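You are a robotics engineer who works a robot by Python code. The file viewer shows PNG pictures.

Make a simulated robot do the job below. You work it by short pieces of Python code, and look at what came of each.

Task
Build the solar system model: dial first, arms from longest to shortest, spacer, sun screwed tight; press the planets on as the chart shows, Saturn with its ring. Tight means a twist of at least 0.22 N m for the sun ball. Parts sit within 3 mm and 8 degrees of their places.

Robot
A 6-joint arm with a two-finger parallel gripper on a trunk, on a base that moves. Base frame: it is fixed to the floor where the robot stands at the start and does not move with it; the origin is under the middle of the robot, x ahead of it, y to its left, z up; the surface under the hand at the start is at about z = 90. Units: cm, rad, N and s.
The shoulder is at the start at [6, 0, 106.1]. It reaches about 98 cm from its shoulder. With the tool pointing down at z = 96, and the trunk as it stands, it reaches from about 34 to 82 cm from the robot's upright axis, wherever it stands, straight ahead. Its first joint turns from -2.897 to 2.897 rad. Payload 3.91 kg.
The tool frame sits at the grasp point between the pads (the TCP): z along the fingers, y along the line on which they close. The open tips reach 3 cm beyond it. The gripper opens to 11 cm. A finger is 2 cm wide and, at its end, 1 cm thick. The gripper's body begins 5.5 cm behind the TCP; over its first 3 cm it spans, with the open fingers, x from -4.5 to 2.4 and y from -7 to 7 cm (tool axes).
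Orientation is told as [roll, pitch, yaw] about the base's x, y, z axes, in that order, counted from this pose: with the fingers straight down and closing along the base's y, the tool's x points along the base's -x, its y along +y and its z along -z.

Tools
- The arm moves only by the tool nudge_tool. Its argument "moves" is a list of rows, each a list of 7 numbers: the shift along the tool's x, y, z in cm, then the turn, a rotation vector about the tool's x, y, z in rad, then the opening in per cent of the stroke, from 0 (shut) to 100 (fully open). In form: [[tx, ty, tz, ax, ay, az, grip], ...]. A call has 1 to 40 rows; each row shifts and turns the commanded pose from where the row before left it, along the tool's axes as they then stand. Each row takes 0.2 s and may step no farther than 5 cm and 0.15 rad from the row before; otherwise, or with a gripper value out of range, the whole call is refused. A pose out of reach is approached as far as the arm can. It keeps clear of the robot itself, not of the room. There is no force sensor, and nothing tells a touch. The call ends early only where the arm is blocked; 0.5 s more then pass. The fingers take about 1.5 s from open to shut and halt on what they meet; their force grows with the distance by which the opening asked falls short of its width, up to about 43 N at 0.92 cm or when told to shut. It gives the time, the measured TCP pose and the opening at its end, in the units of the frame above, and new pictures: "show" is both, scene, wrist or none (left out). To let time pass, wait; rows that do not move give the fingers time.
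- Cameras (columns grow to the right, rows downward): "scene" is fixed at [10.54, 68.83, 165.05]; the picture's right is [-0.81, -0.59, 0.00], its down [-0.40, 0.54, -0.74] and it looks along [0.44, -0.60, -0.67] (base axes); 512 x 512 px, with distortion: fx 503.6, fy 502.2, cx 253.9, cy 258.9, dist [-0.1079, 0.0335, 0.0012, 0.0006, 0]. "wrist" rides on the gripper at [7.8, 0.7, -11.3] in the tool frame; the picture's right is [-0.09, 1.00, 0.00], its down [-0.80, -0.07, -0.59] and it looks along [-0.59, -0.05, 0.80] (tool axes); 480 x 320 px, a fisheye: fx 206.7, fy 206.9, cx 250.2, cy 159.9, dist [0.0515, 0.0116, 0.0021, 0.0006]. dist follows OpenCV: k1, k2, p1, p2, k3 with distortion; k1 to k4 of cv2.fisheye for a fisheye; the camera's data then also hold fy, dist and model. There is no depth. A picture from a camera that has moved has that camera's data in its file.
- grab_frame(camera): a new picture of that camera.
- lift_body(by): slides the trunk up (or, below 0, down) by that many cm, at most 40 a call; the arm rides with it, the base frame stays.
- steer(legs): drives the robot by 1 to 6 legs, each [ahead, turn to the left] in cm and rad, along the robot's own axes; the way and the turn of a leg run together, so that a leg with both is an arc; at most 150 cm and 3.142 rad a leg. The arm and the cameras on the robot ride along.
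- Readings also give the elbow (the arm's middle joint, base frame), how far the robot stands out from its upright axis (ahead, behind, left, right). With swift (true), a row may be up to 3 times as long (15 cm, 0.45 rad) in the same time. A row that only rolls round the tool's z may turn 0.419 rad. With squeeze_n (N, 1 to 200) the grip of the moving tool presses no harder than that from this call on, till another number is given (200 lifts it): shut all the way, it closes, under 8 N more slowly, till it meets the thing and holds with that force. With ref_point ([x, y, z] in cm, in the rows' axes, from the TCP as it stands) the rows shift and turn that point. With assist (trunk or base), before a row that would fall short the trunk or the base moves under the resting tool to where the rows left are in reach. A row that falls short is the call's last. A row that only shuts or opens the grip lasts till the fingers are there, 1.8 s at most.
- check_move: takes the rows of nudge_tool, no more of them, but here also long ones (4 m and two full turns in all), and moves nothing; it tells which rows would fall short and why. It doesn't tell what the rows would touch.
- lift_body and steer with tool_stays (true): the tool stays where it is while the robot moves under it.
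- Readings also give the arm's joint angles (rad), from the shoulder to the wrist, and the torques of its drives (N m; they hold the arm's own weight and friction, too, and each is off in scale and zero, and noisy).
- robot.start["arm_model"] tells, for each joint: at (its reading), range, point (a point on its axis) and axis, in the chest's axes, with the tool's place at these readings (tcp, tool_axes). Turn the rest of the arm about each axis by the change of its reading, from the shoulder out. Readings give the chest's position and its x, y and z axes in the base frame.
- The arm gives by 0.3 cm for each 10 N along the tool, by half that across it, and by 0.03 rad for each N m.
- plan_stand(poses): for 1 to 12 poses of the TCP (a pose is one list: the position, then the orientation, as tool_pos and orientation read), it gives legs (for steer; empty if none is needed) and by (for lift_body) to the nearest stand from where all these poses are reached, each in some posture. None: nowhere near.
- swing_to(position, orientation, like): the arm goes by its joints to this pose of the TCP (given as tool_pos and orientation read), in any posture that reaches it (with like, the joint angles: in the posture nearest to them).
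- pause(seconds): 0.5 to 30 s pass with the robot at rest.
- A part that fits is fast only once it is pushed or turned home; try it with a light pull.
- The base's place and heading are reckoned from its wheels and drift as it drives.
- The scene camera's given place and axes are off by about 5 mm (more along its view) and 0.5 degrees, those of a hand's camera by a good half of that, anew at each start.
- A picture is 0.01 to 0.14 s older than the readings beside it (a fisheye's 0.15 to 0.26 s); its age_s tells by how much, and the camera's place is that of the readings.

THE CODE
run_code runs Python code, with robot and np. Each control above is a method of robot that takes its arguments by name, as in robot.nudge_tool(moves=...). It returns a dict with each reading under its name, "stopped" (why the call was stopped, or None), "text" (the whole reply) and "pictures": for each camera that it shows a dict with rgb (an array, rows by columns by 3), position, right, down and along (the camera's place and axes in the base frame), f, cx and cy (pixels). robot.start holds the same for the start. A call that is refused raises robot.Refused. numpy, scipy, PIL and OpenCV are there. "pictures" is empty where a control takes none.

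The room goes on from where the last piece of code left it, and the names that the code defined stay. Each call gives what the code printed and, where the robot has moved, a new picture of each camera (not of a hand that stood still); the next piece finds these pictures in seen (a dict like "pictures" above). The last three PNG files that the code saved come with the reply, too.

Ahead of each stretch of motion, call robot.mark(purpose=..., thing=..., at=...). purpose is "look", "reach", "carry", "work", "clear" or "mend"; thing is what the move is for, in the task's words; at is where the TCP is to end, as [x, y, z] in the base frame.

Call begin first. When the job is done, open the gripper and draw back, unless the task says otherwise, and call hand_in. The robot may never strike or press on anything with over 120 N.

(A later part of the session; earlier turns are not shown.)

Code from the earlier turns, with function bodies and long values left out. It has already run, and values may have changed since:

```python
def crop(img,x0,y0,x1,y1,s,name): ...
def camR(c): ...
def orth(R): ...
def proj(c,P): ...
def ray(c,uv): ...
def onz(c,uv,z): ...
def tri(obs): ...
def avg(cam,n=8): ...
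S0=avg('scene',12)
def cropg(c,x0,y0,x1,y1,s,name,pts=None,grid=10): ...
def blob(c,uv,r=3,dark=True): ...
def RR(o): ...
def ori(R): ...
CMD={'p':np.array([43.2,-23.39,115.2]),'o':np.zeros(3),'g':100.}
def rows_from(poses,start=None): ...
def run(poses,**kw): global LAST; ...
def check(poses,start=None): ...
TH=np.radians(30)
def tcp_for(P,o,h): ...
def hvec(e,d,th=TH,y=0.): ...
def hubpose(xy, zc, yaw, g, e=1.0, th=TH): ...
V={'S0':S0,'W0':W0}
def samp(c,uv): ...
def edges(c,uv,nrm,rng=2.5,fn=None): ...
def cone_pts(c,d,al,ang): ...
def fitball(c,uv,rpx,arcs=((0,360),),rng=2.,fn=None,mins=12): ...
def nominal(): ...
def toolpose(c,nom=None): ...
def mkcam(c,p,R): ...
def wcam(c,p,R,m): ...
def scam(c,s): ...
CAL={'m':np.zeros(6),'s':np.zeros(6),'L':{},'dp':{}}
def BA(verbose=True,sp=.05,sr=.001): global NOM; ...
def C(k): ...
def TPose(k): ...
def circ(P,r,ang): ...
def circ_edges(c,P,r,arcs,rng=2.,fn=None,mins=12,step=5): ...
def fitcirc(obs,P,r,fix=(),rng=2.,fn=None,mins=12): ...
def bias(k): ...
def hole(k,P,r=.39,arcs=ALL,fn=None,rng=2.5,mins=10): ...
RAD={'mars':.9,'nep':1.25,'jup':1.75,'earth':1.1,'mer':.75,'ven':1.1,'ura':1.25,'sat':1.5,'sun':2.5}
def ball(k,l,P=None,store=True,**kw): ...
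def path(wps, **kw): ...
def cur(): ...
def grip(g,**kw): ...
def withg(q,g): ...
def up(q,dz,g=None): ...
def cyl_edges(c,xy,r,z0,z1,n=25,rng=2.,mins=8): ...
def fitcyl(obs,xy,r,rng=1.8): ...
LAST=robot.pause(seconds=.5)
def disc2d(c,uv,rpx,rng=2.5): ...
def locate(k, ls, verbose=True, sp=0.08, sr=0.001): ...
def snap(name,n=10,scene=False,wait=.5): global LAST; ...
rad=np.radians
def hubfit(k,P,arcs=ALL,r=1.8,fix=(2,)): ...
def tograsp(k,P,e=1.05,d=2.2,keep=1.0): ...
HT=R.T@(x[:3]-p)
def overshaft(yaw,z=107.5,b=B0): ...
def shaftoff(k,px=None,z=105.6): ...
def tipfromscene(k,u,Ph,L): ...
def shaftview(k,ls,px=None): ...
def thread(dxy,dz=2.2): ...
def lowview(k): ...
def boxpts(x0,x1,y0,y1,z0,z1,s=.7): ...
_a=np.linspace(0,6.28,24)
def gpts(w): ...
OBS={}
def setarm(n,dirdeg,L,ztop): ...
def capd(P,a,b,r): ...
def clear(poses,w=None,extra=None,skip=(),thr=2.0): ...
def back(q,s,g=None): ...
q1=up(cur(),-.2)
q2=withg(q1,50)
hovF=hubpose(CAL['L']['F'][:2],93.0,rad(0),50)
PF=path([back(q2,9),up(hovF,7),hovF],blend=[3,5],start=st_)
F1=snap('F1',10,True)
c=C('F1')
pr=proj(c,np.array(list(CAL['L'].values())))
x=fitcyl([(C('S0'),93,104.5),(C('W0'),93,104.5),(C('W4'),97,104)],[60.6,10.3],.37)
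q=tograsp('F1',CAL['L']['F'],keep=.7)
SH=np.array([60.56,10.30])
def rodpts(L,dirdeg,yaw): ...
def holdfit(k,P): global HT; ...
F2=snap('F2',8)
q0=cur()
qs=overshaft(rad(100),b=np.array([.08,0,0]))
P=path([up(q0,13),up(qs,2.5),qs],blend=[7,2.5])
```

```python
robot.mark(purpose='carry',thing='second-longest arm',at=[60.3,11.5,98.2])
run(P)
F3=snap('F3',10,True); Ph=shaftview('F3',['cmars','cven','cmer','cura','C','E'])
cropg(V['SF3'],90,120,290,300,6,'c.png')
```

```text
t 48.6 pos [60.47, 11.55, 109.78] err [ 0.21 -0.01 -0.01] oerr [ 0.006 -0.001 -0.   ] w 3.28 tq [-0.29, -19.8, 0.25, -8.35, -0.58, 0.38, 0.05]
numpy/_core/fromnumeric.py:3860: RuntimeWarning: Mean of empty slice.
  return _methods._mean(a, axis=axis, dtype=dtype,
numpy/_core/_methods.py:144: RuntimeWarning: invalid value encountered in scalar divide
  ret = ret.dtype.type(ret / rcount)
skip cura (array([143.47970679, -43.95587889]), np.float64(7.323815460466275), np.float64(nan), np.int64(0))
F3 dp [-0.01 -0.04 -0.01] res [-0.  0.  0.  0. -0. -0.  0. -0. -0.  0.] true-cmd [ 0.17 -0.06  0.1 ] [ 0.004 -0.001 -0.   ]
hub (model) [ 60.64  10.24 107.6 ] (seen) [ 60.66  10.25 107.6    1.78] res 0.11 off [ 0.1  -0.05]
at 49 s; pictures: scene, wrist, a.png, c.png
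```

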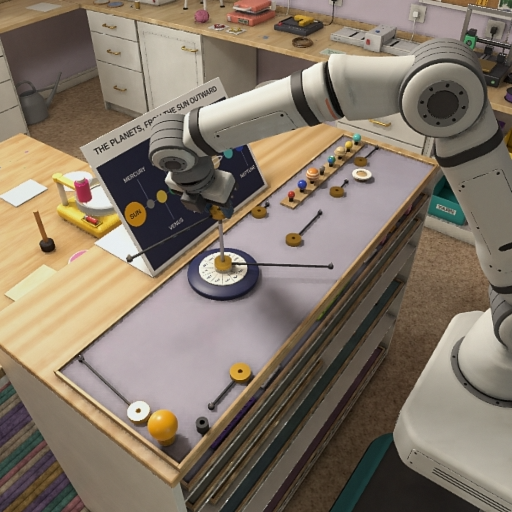

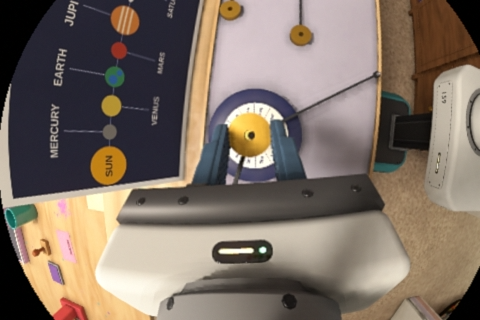

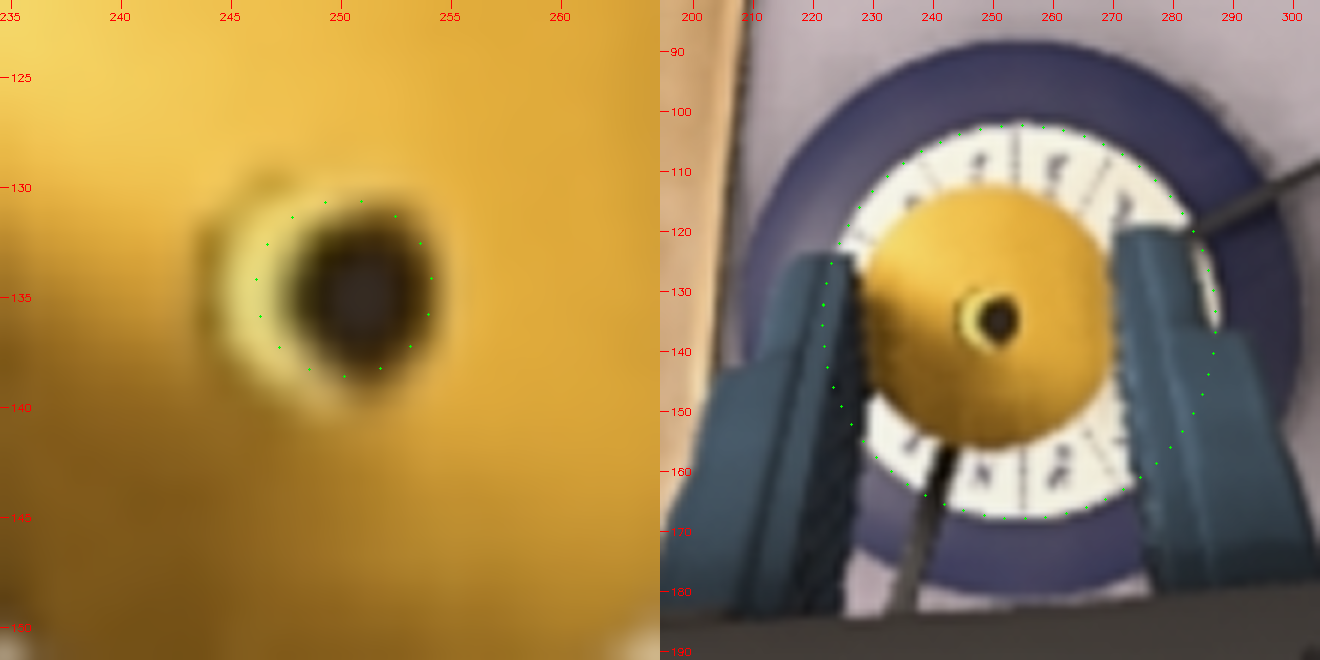

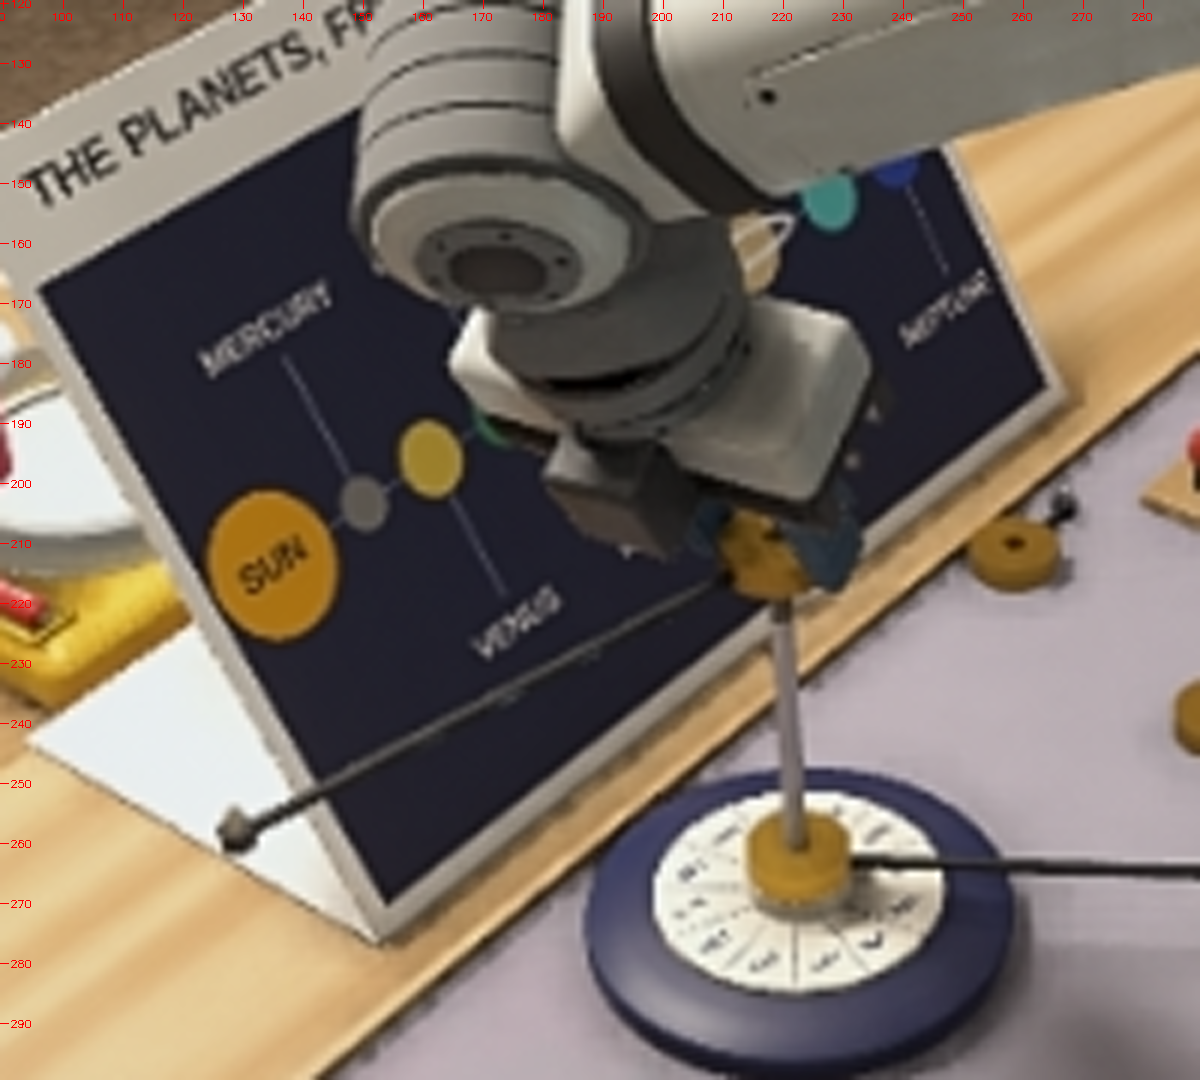

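```python
tipfromscene('SF3',(128.7,258),Ph,19.8)
cS=C('SF3'); print('A top',fitcirc([(cS,((-130,-70),(-25,30)))],[*SH,94.8],1.8,fix=(0,1,3),rng=1.5)[::2], 'disc',fitcirc([(cS,((-100,-70),(-20,30)))],[*SH,92.8],5,fix=(0,1,3),rng=1.5)[::2])
thread([-.08,.04],2.4)
F4=snap('F4',6); Ph=shaftview('F4',['cmars','cven','cmer','E'])
```

```text
tip [ 64.6   29.66 107.41] dz -0.19 dir 78.5
tip [77.63 20.45 93.72] dz -13.88 dir 31.0
A top (array([60.56     , 10.3      , 94.6898804,  1.8      ]), 0.29) disc (array([60.56      , 10.3       , 92.69485379,  5.        ]), 0.08)
t 50.6 pos [60.26, 11.56, 107.34] err [ 0.08 -0.04 -0.05] oerr [ 0.005  0.001 -0.002] w 3.28 tq [-1.37, -19.79, 0.4, -7.66, -0.07, 0.28, 0.06]
F4 dp [-0.03  0.06  0.03] res [-0.   0.   0.   0.1  0.  -0.   0.  -0.1] true-cmd [0.09 0.02 0.01] [ 0.005  0.002 -0.001]
hub (model) [ 60.47  10.36 105.11] (seen) [ 60.48  10.38 105.11   1.78] res 0.14 off [-0.08  0.08]
at 51 s; pictures: scene, wrist, a.png
```

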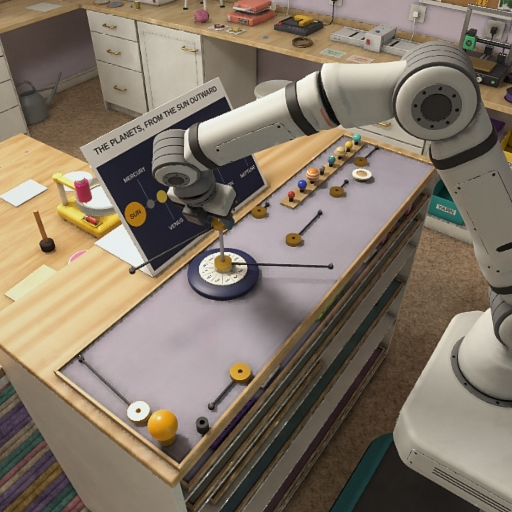

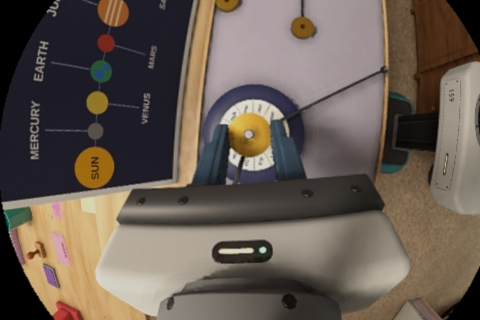

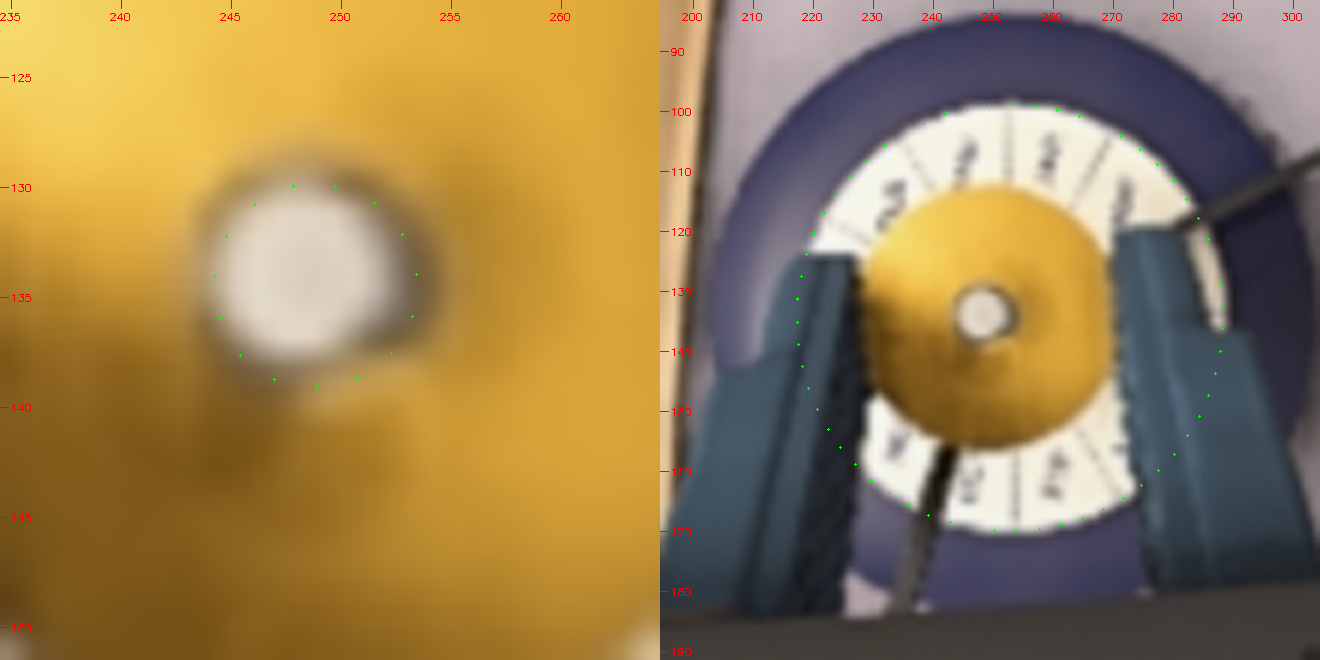

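```python
q=cur(); q[:2]+=[.05,-.05]; q[2]-=9.25
run(path([q],v=2.2,acc=2.5))
F5=snap('F5',8,True); print(LAST['joint torques']); Ph,x=lowview('F5')
cropg(V['SF5'],110,200,290,305,7,'c.png')
setarm('F',79,19.8,95.85)
HUBG=CAL['L']['G']; hovG=hubpose(HUBG[:2],93.0,rad(-15),50); q2=withg(cur(),50)
PG=path([back(q2,8),up(hovG,8),hovG],blend=[3,5],start=dict(p=q2[:3],o=q2[3:6],g=50)); clear(np.vstack([PG,up(hovG,-2.3)]),w=5.5); check(PG)
```

```text
t 52.9 pos [60.4, 11.46, 98.16] err [ 0.17 -0.09  0.02] oerr [ 0.006 -0.001  0.001] w 3.28 tq [-0.1, -21.17, 0.33, -7.49, -0.64, 0.24, 0.04]
[0.09, -21.39, 0.33, -7.57, -0.65, 0.33, 0.0]
hub [60.58 10.24 95.87] dial disc [60.5  10.29 92.76  5.  ] 0.08 base [60.53 10.28 91.6   7.48] 0.08 hub above disc 3.11 off [ 0.09 -0.05]
rows 21 {('finger', 'rodA'): (1.69, 0), ('finger', 'rodF'): (1.88, 0), ('finger', 'table'): (0.25, 20), ('body', 'shaft'): (1.71, 0)}
every row is in reach
at 53 s; pictures: scene, wrist, c.png
```

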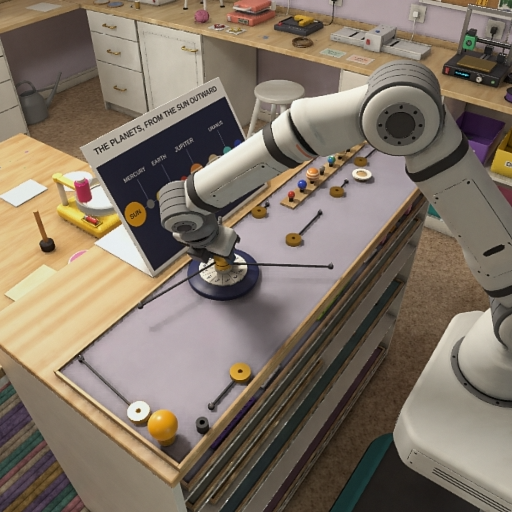

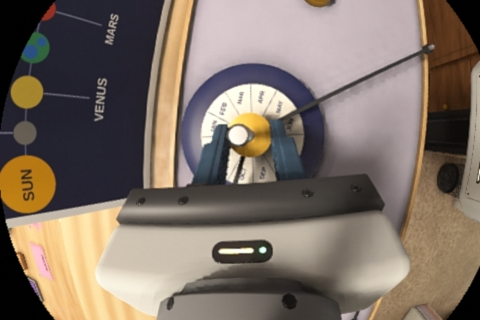

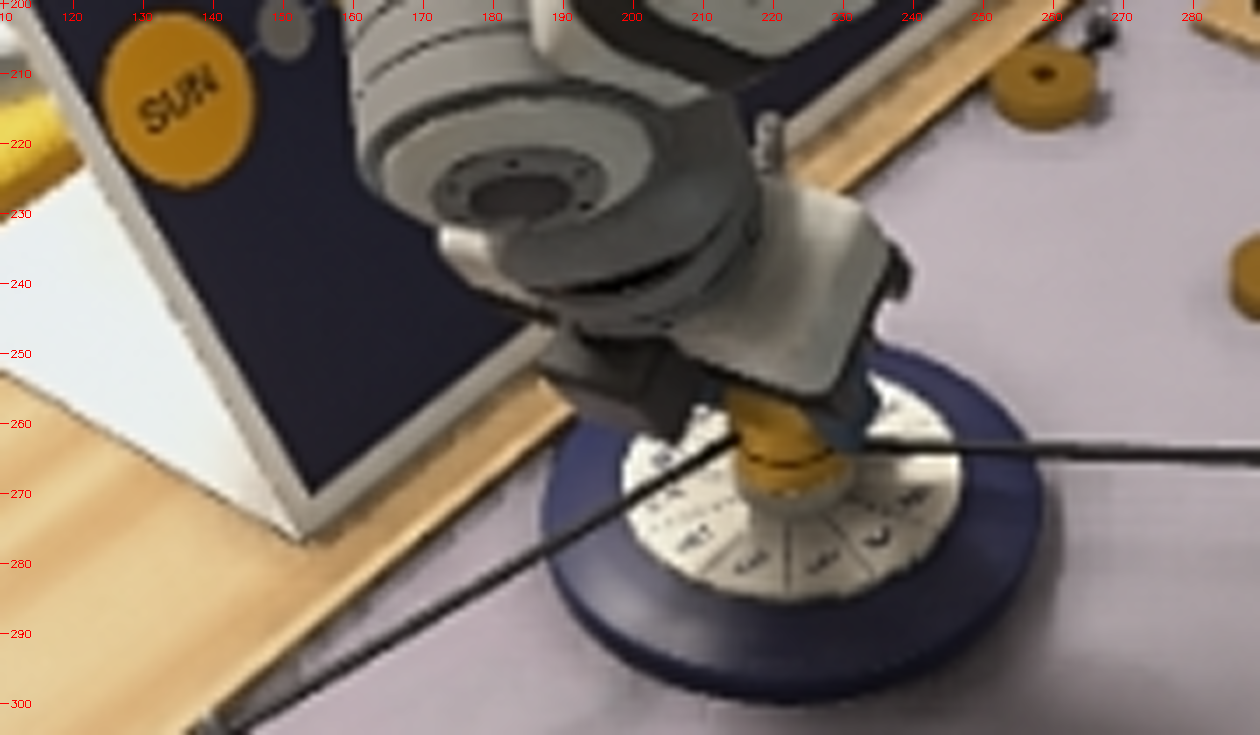

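```python
cropg(F2,300,20,410,190,7,'a.png'); cropg(S0,110,390,215,480,11,'b.png'); cropg(F1,300,30,410,190,7,'c.png')
```

```text
at 53 s; pictures: a.png, b.png, c.png
```

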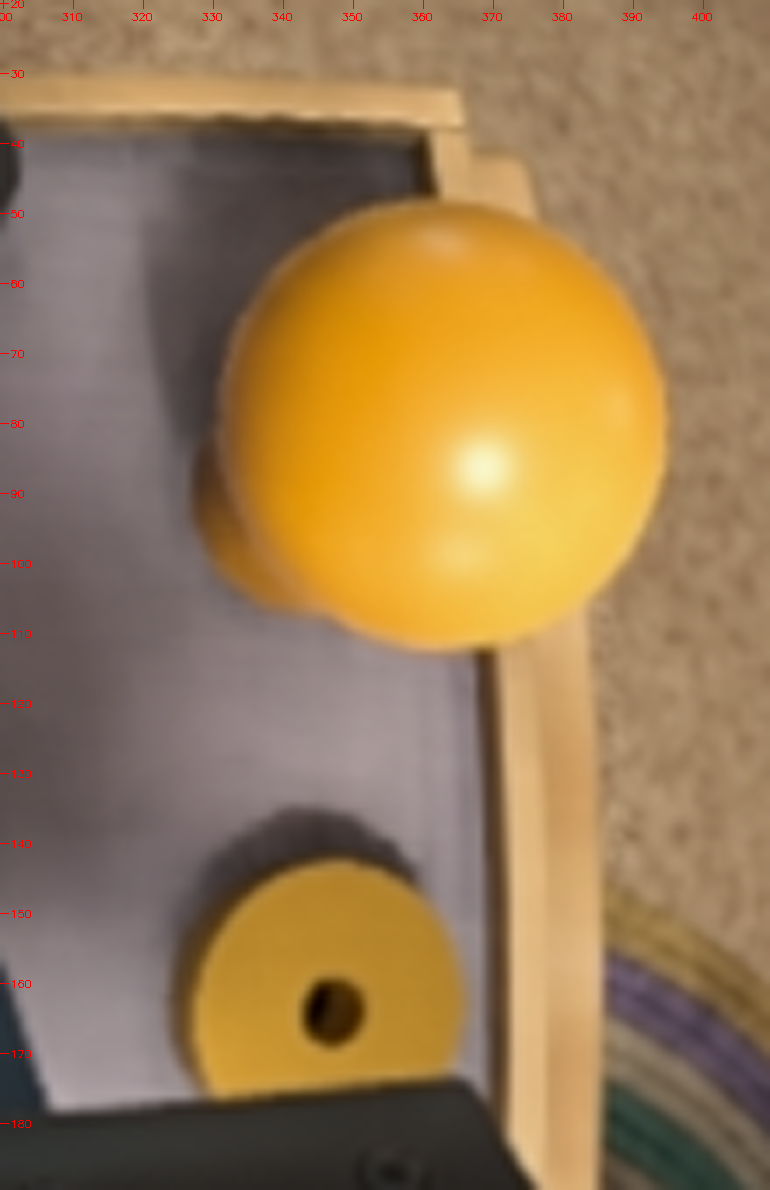

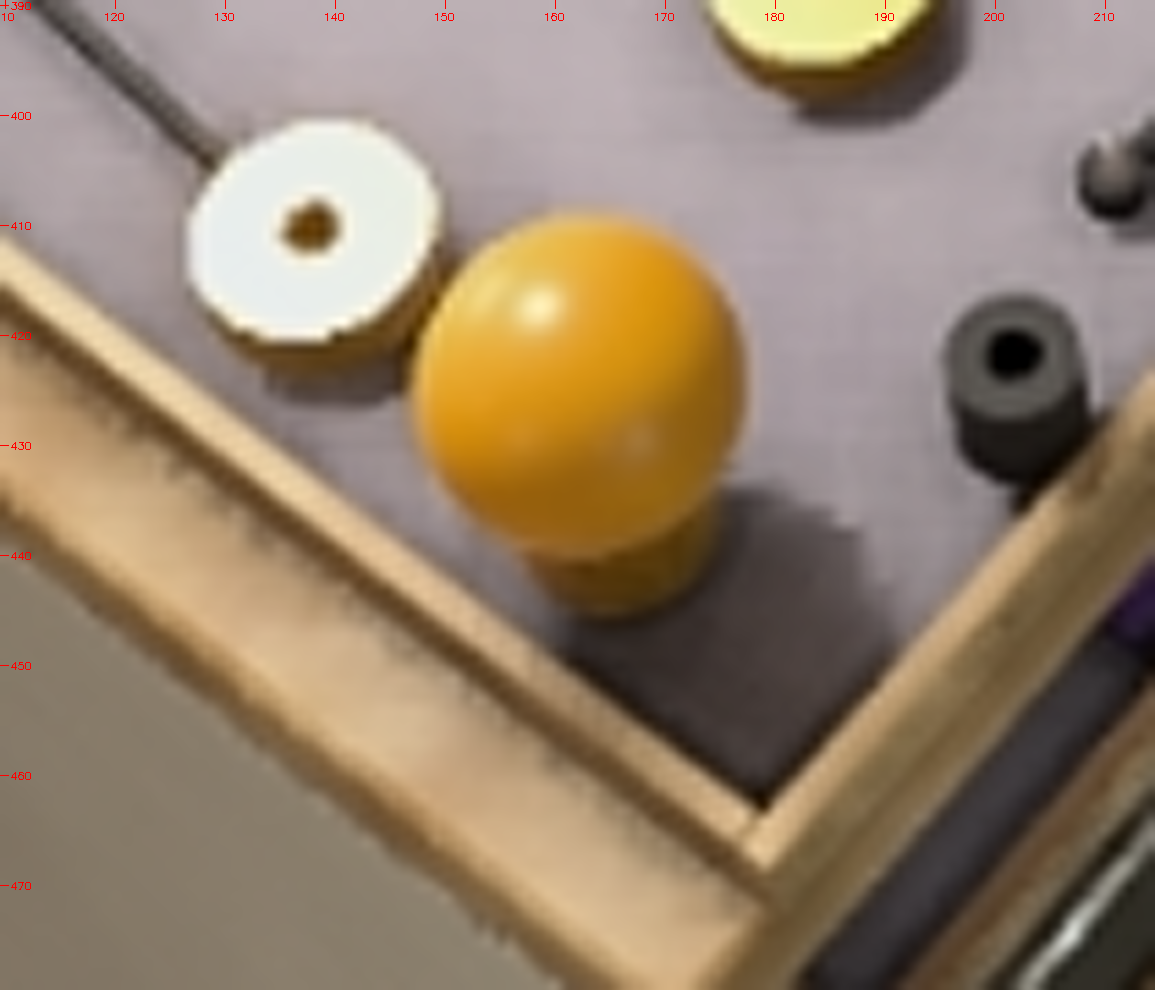

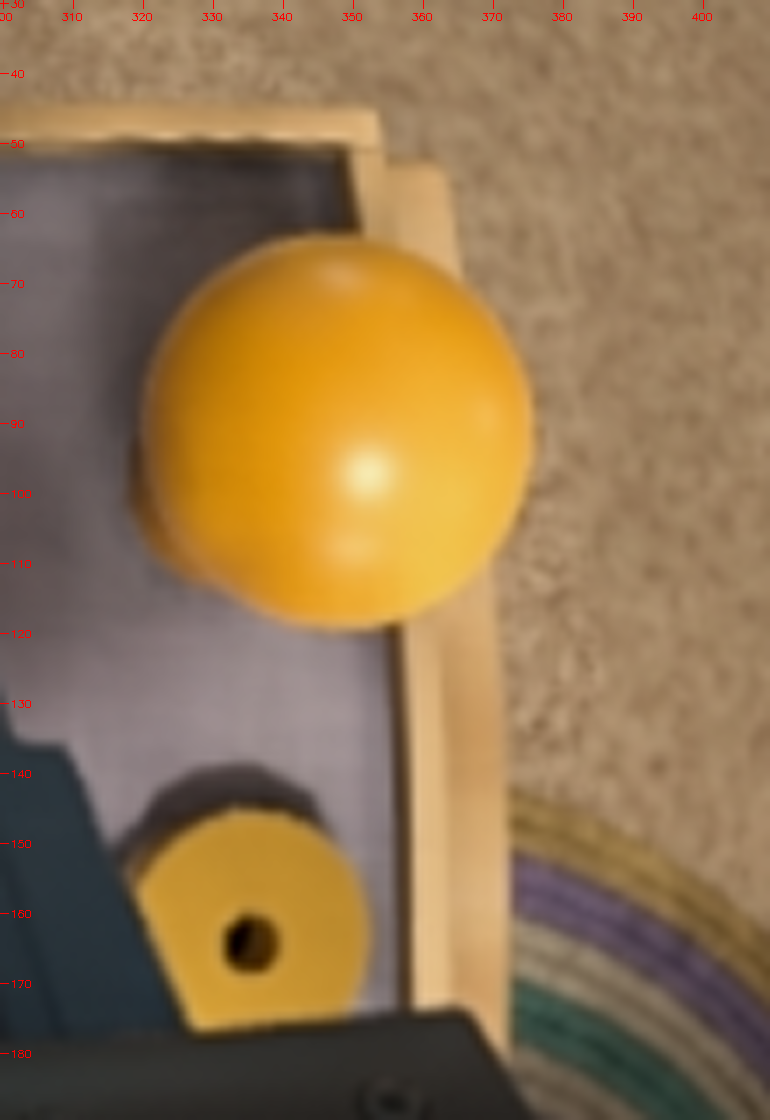

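```python
cS,c1,c2=C('S0'),C('F1'),C('F2')
Pc,e=tri([(cS,np.array([179,463.3])),(c1,np.array([349.3,50])),(c2,np.array([361,37.5]))]); print('inner top corner',Pc.round(2),e)
print('inner top edge',onz(c2,(372,160),Pc[2]).round(2),onz(c1,(358.3,160),Pc[2]).round(2),onz(cS,(130,426.3),Pc[2]).round(2),'outer',onz(c2,(377.5,160),Pc[2]).round(2))
r_=ray(c2,(369.3,160))[0]; yb=onz(c2,(372,160),Pc[2])[0,1]; print('foot',(c2['position']+r_*(yb-c2['position'][1])/r_[1]).round(2))
for yaw in(-45,-30,-15,0,15,30,45):
    for w in (4.4,4.8,5.5):
        q=hubpose(HUBG[:2],90.85,rad(yaw),0); f,b=gpts(w); P=q[:3]+f@RR(q[3:6]).T; low=P[P[:,2]<Pc[2]+.15]
        print(yaw,w,'gap to rim',round(yb-low[:,1].max(),2),'sun',capd(P,*OBS['sun']).min().round(2),end=' | ')
    print()
```

```text
inner top corner [39.93 46.87 91.33] [array([-0.14,  0.01]), array([-0.01, -0.12]), array([-0.18, -0.02])]
inner top edge [[51.1  46.81 91.33]] [[51.05 46.81 91.33]] [[50.36 46.91 91.33]] outer [[51.15 47.4  91.33]]
foot [51.16 46.81 90.84]
-45 4.4 gap to rim 0.03 sun 1.79 | -45 4.8 gap to rim -0.11 sun 1.75 | -45 5.5 gap to rim -0.36 sun 1.7 | 
-30 4.4 gap to rim -0.37 sun 2.47 | -30 4.8 gap to rim -0.54 sun 2.47 | -30 5.5 gap to rim -0.85 sun 2.47 | 
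-15 4.4 gap to rim -0.57 sun 3.02 | -15 4.8 gap to rim -0.76 sun 3.06 | -15 5.5 gap to rim -1.1 sun 3.14 | 
0 4.4 gap to rim -0.55 sun 3.32 | 0 4.8 gap to rim -0.75 sun 3.38 | 0 5.5 gap to rim -1.1 sun 3.51 | 
15 4.4 gap to rim -0.59 sun 2.76 | 15 4.8 gap to rim -0.78 sun 2.77 | 15 5.5 gap to rim -1.12 sun 2.8 | 
30 4.4 gap to rim -0.4 sun 2.13 | 30 4.8 gap to rim -0.57 sun 2.12 | 30 5.5 gap to rim -0.88 sun 2.12 | 
45 4.4 gap to rim -0.01 sun 1.49 | 45 4.8 gap to rim -0.15 sun 1.42 | 45 5.5 gap to rim -0.4 sun 1.31 |
at 53 s; pictures: none, as the robot has not moved
```

```python
q1=up(cur(),-.2); q1[0]-=.04; q2=withg(q1,43)
hovG=hubpose(HUBG[:2],92.6,rad(-58),43)
PG=path([back(q2,8),up(hovG,9),hovG],blend=[3,5],start=dict(p=q2[:3],o=q2[3:6],g=43)); clear(np.vstack([PG,up(hovG,-1.8)]),w=4.7); check(PG)
run([q1,q1,q2])
robot.mark(purpose='reach',thing='third arm',at=[round(float(x),1) for x in up(hovG,-1.8)[:3]])
run(PG)
G1=snap('G1',10,True); locate('G1',['G','spacer']); print(hubfit('G1',CAL['L']['G']))
c=C('G1'); pr=proj(c,np.array(list(CAL['L'].values())))
cropg(G1,150,40,350,200,6,'a.png',pr,grid=10); cropg(V['SG1'],110,200,350,460,4,'c.png')
```

```text
rows 26 {('finger', 'shaft'): (1.81, 1), ('finger', 'sun'): (0.41, 24), ('finger', 'rodA'): (1.57, 0), ('finger', 'rodF'): (1.46, 0), ('finger', 'table'): (0.35, 25), ('body', 'shaft'): (1.72, 0)}
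every row is in reach
t 54.6 pos [60.32, 11.66, 97.96] err [0.13 0.11 0.02] oerr [ 0.006 -0.001  0.001] w 4.77 tq [0.01, -21.1, 0.24, -7.26, -0.38, 0.52, -0.04]
t 60.1 pos [51.63, 43.45, 95.51] err [-0.14  0.14 -0.19] oerr [ 0.002 -0.002 -0.001] w 4.77 tq [0.21, -23.33, 0.24, -7.23, 0.58, 0.22, -0.01]
G1 dp [-0.1  -0.13 -0.05] res [-0.1  0.2  0.  -0.2] true-cmd [-0.19  0.03 -0.1 ] [ 0.    -0.002 -0.002]
(array([51.20937976, 44.16852792, 91.66915861,  1.79672723]), 0.11, 72)
at 61 s; pictures: scene, wrist, a.png, c.png
```

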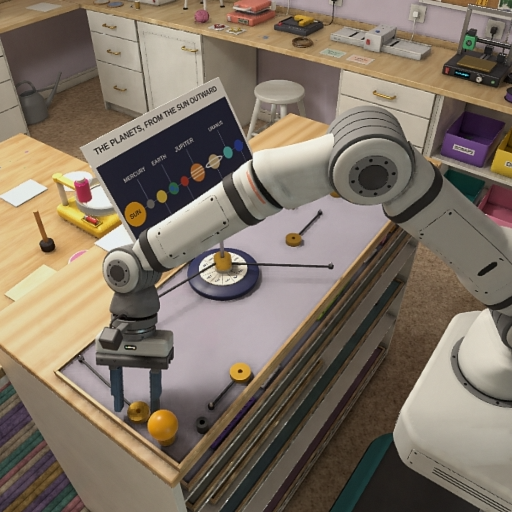

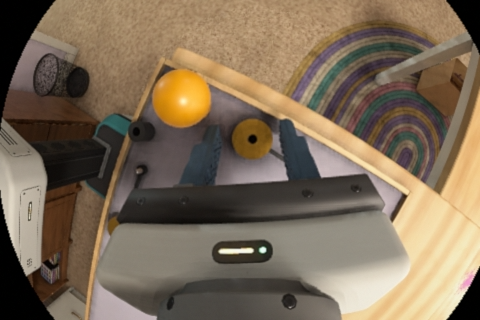

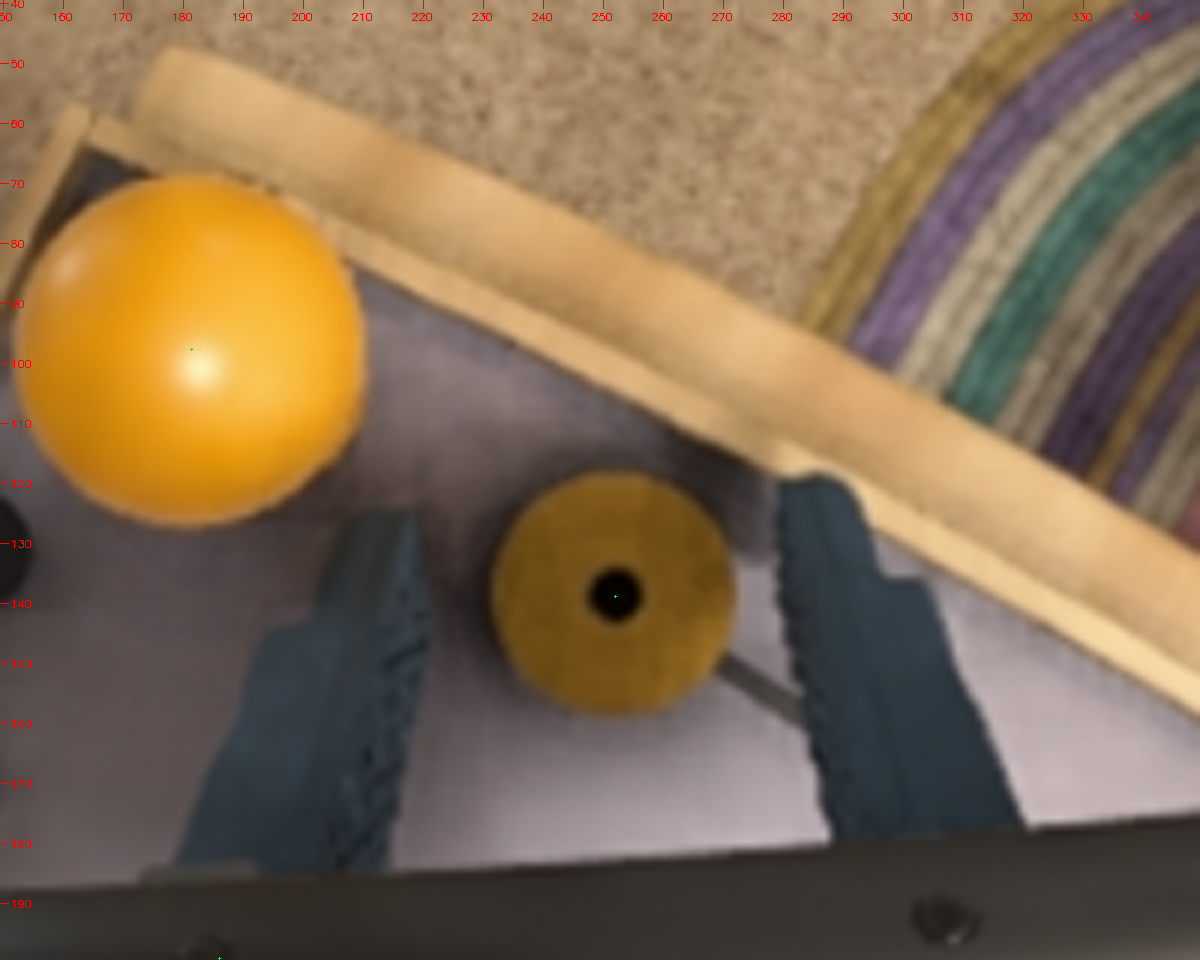

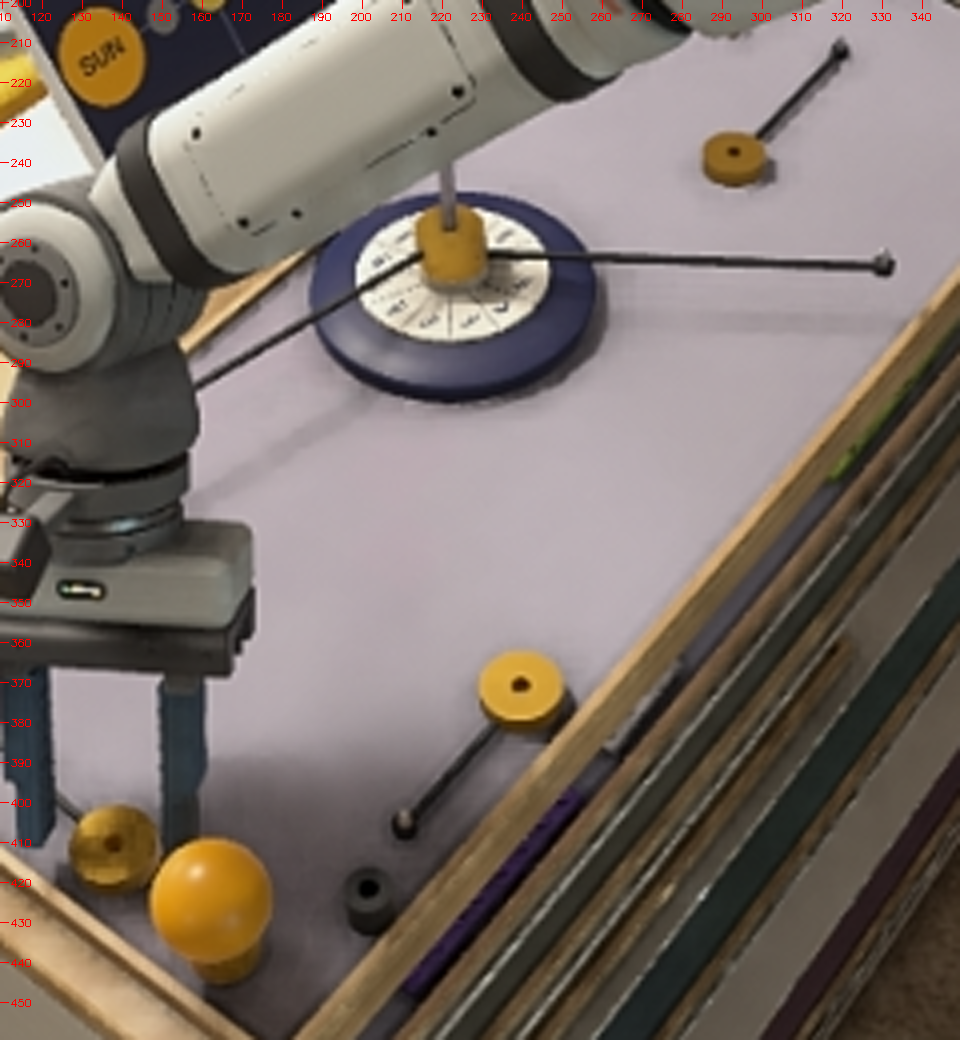

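```python
OBS['sun']=(CAL['L']['sun'],)*2+(2.3,); ball('G1','sun',arcs=((-180,10),(60,180)))
Pg=np.array([51.21,44.17,91.67]); dG=np.array([np.cos(rad(-5.2)),np.sin(rad(-5.2)),0])
print('rod dir',np.degrees(np.arctan2(*(onz(C('G1'),(283,158),91.0)[0]-Pg)[1::-1])))
q=tograsp('G1',Pg,e=1.0,d=2.25,keep=.4)
for w in(4.77,3.3):
    f,b=gpts(w); P=q[:3]+.4*bias('G1')[0]+f@RR(q[3:6]).T; low=P[P[:,2]<91.45]
    print(w,'rim',round(46.83-low[:,1].max(),2),'rod',capd(P,Pg+1.8*dG-[0,0,.65],Pg+16*dG-[0,0,.65],.22).min().round(2),'sun',capd(P,*OBS['sun']).min().round(2),'low',P[:,2].min().round(2))
```

```text
G1 sun [181.18  98.09] d [-0.19  0.36] r 2.293 50 0.12
rod dir -4.383893573241914
shift [ 0.05 -0.01 -1.74]
4.77 rim 0.44 rod 0.75 sun 1.49 low 90.82
3.3 rim 0.83 rod 0.37 sun 1.75 low 90.82
at 61 s; pictures: none, as the robot has not moved
```

```python
run(np.vstack([path([q],v=1.),[q],[withg(q,0)]]),squeeze_n=40)
G2=snap('G2',8); ball('G2','sun',arcs=((-180,10),(80,180))); locate('G2',['spacer']); holdfit('G2',Pg)
B0=np.array([.10,.0,.02])
q0=cur(); qs=overshaft(rad(70),b=B0); P=path([up(q0,14),up(qs,2.5),qs],blend=[6,2.5]); clear(P,w=3.3,extra=rodpts(16.5,-5,rad(-58))); check(P)
cropg(G2,150,40,350,200,6,'a.png',grid=10)
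```

```text
t 62.4 pos [51.76, 43.38, 93.81] err [-0.06  0.07 -0.15] oerr [0. 0. 0.] w 3.45 tq [0.49, -22.44, 0.22, -7.4, 0.5, 0.35, -0.03]
G2 sun [170.78  92.71] d [ 0.73 -0.9 ] r 2.285 46 0.17
G2 dp [-0.01 -0.08  0.01] res [-0. -0.  0.  0.] true-cmd [-0.03  0.04 -0.02] [ 0.001  0.001 -0.   ]
hub [51.19 44.28 91.67  1.8 ] 0.08 hole [51.22 44.3  91.67  0.38] 0.1 HT [-0.18  0.    2.52] e,d 1.1 2.28
rows 21 {('finger', 'shaft'): (1.59, 20), ('finger', 'sun'): (1.21, 1), ('finger', 'table'): (0.67, 0), ('held', 'shaft'): (1.52, 20), ('held', 'table'): (0.42, 0)}
every row is in reach
at 63 s; pictures: scene, wrist, a.png
```

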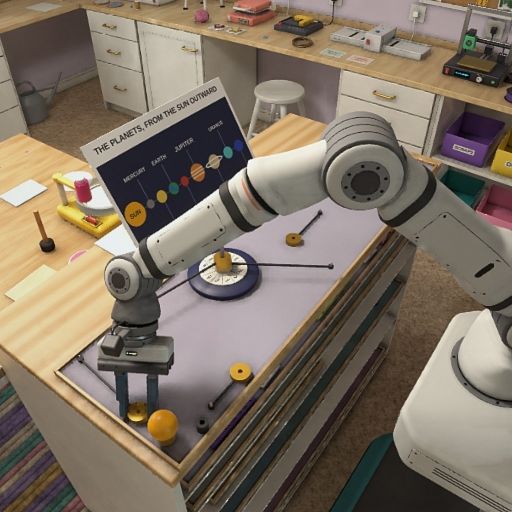

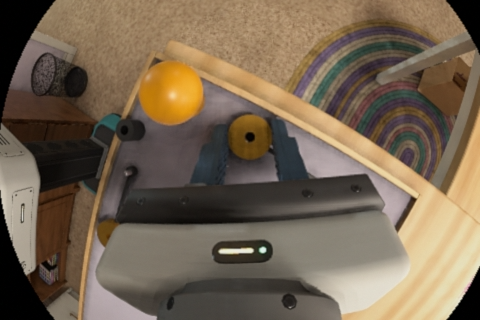

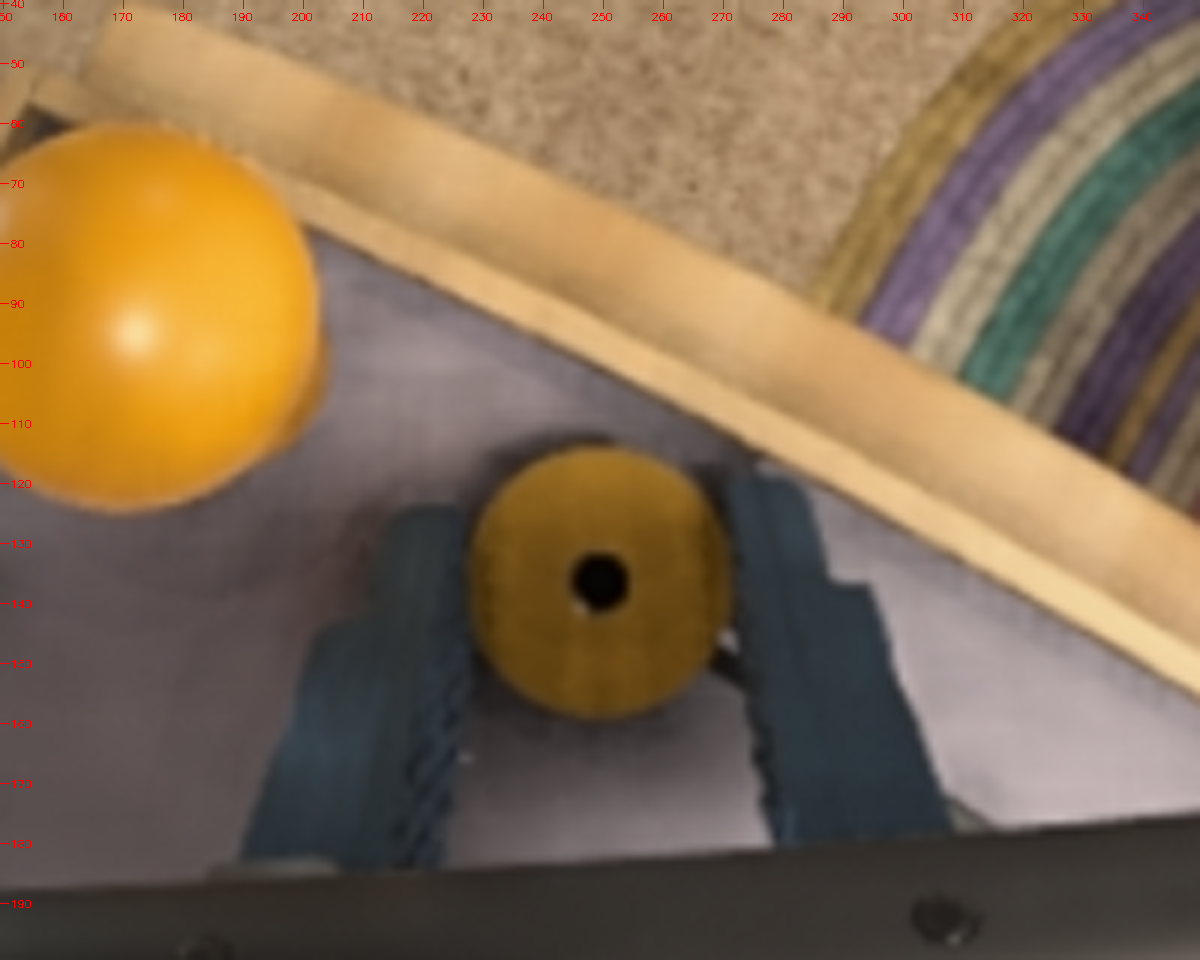

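```python
robot.mark(purpose='carry',thing='third arm',at=[60.9,11.3,99.2])
run(P)
G3=snap('G3',10,True); Ph=shaftview('G3',['cmars','cura','C','E'])
cropg(V['SG3'],90,150,290,330,6,'c.png')
```

```text
t 67.6 pos [60.9, 11.51, 109.88] err [0.06 0.17 0.12] oerr [0.005 0.001 0.002] w 3.45 tq [-0.38, -22.05, 0.26, -7.98, -0.46, 0.49, 0.05]
G3 dp [ 0.01 -0.01 -0.02] res [-0.  -0.  -0.1 -0.   0.2  0.2 -0.1 -0.1] true-cmd [0.04 0.22 0.09] [0.006 0.    0.001]
hub (model) [ 60.49  10.53 107.57] (seen) [ 60.49  10.54 107.57   1.78] res 0.13 off [-0.07  0.24]
at 68 s; pictures: scene, wrist, a.png, c.png
```

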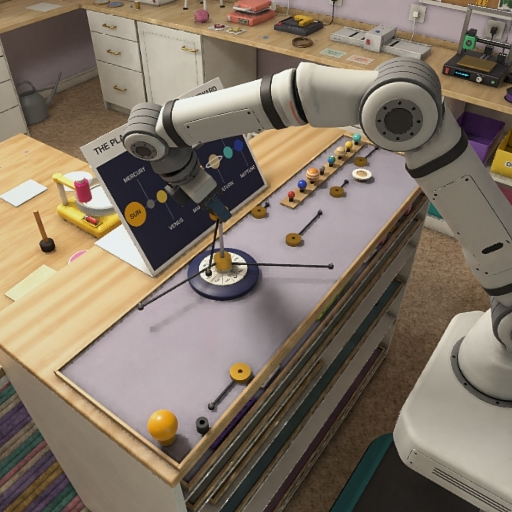

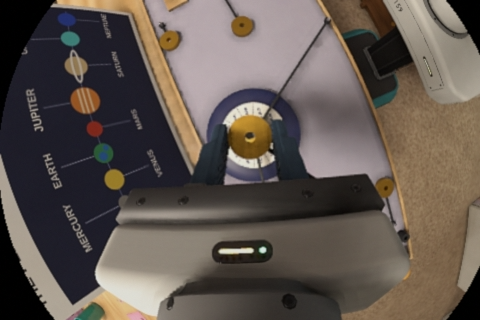

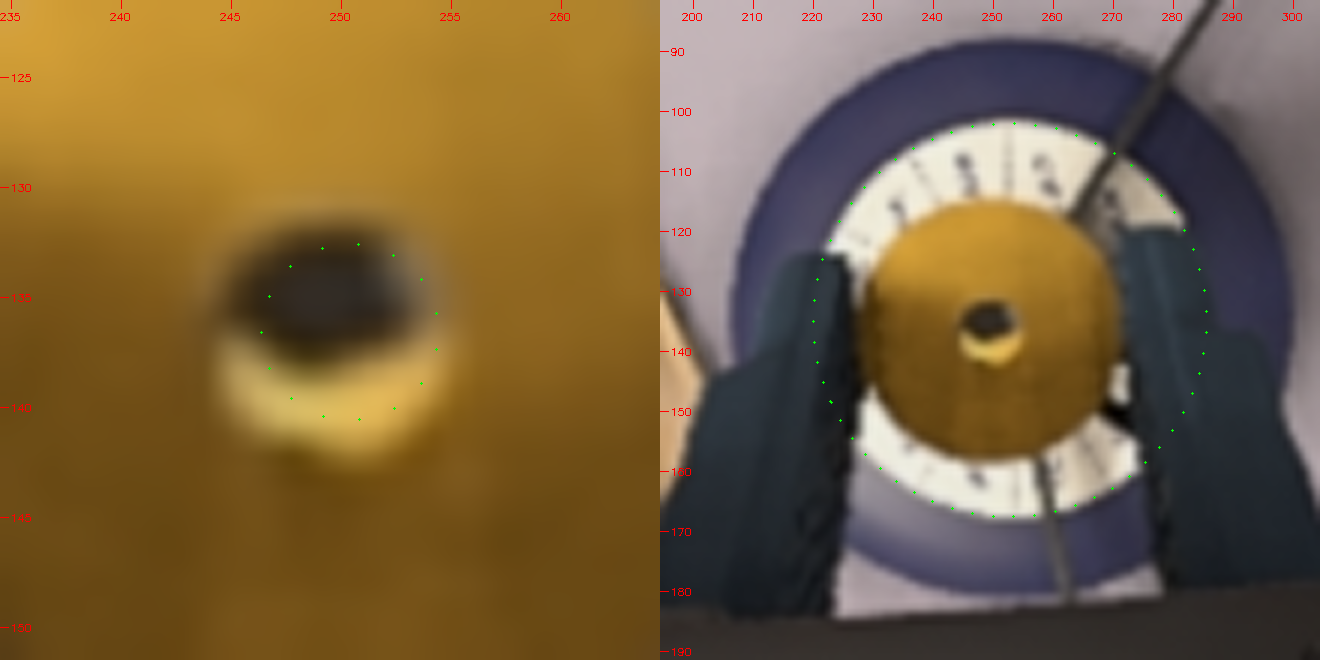

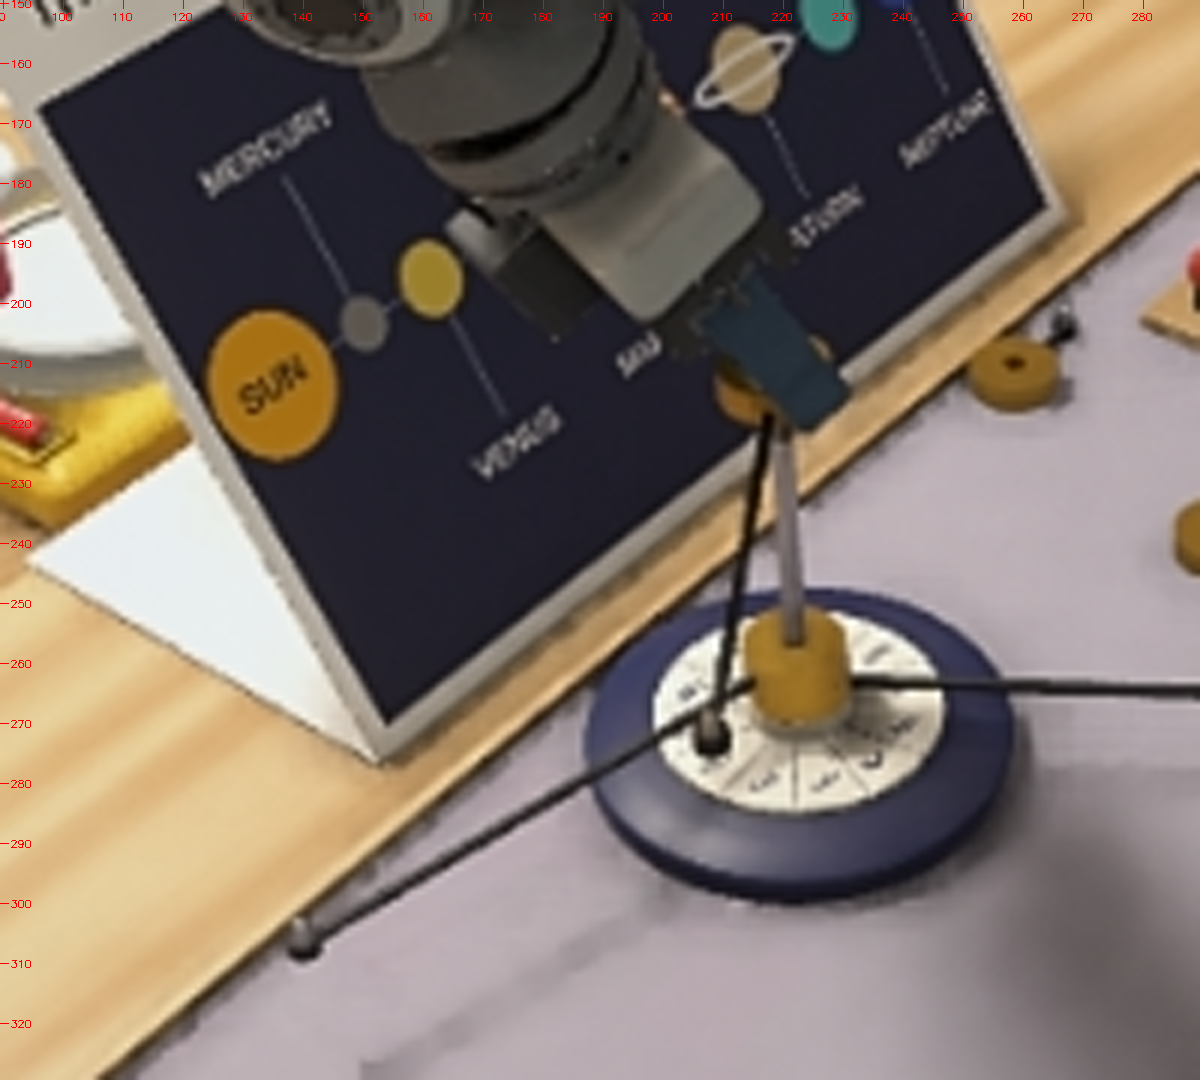

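```python
tipfromscene('SG3',(208.2,272.3),Ph,16.5)
def settle(k,Ph,dz=-.3,keep=.45,steady=B0):
    b=bias(k)[0]; bn=keep*b+(1-keep)*steady; d=SH-Ph[:2]+(b-bn)[:2]; print('corr',d.round(2)); return d
q=cur(); q[:2]+=settle('G3',Ph); q[2]-=.3
run(path([q],v=1))
G4=snap('G4',8); Ph=shaftview('G4',['cmars','cura','C','E'])
```

```text
tip [ 51.49  24.37 107.33] dz -0.24 dir 123.1
tip [73.74  0.71 76.38] dz -31.19 dir -36.6
corr [ 0.04 -0.12]
t 68.8 pos [60.88, 11.34, 109.49] err [0.01 0.12 0.03] oerr [0.005 0.001 0.   ] w 3.45 tq [0.14, -21.67, 0.34, -8.18, -0.56, 0.66, -0.01]
G4 dp [0.03 0.03 0.02] res [-0.1 -0.1 -0.1 -0.1  0.2  0.2 -0.   0. ] true-cmd [0.08 0.18 0.09] [0.005 0.    0.001]
hub (model) [ 60.56  10.37 107.27] (seen) [ 60.56  10.39 107.27   1.78] res 0.11 off [0.   0.09]
at 69 s; pictures: scene, wrist, a.png
```

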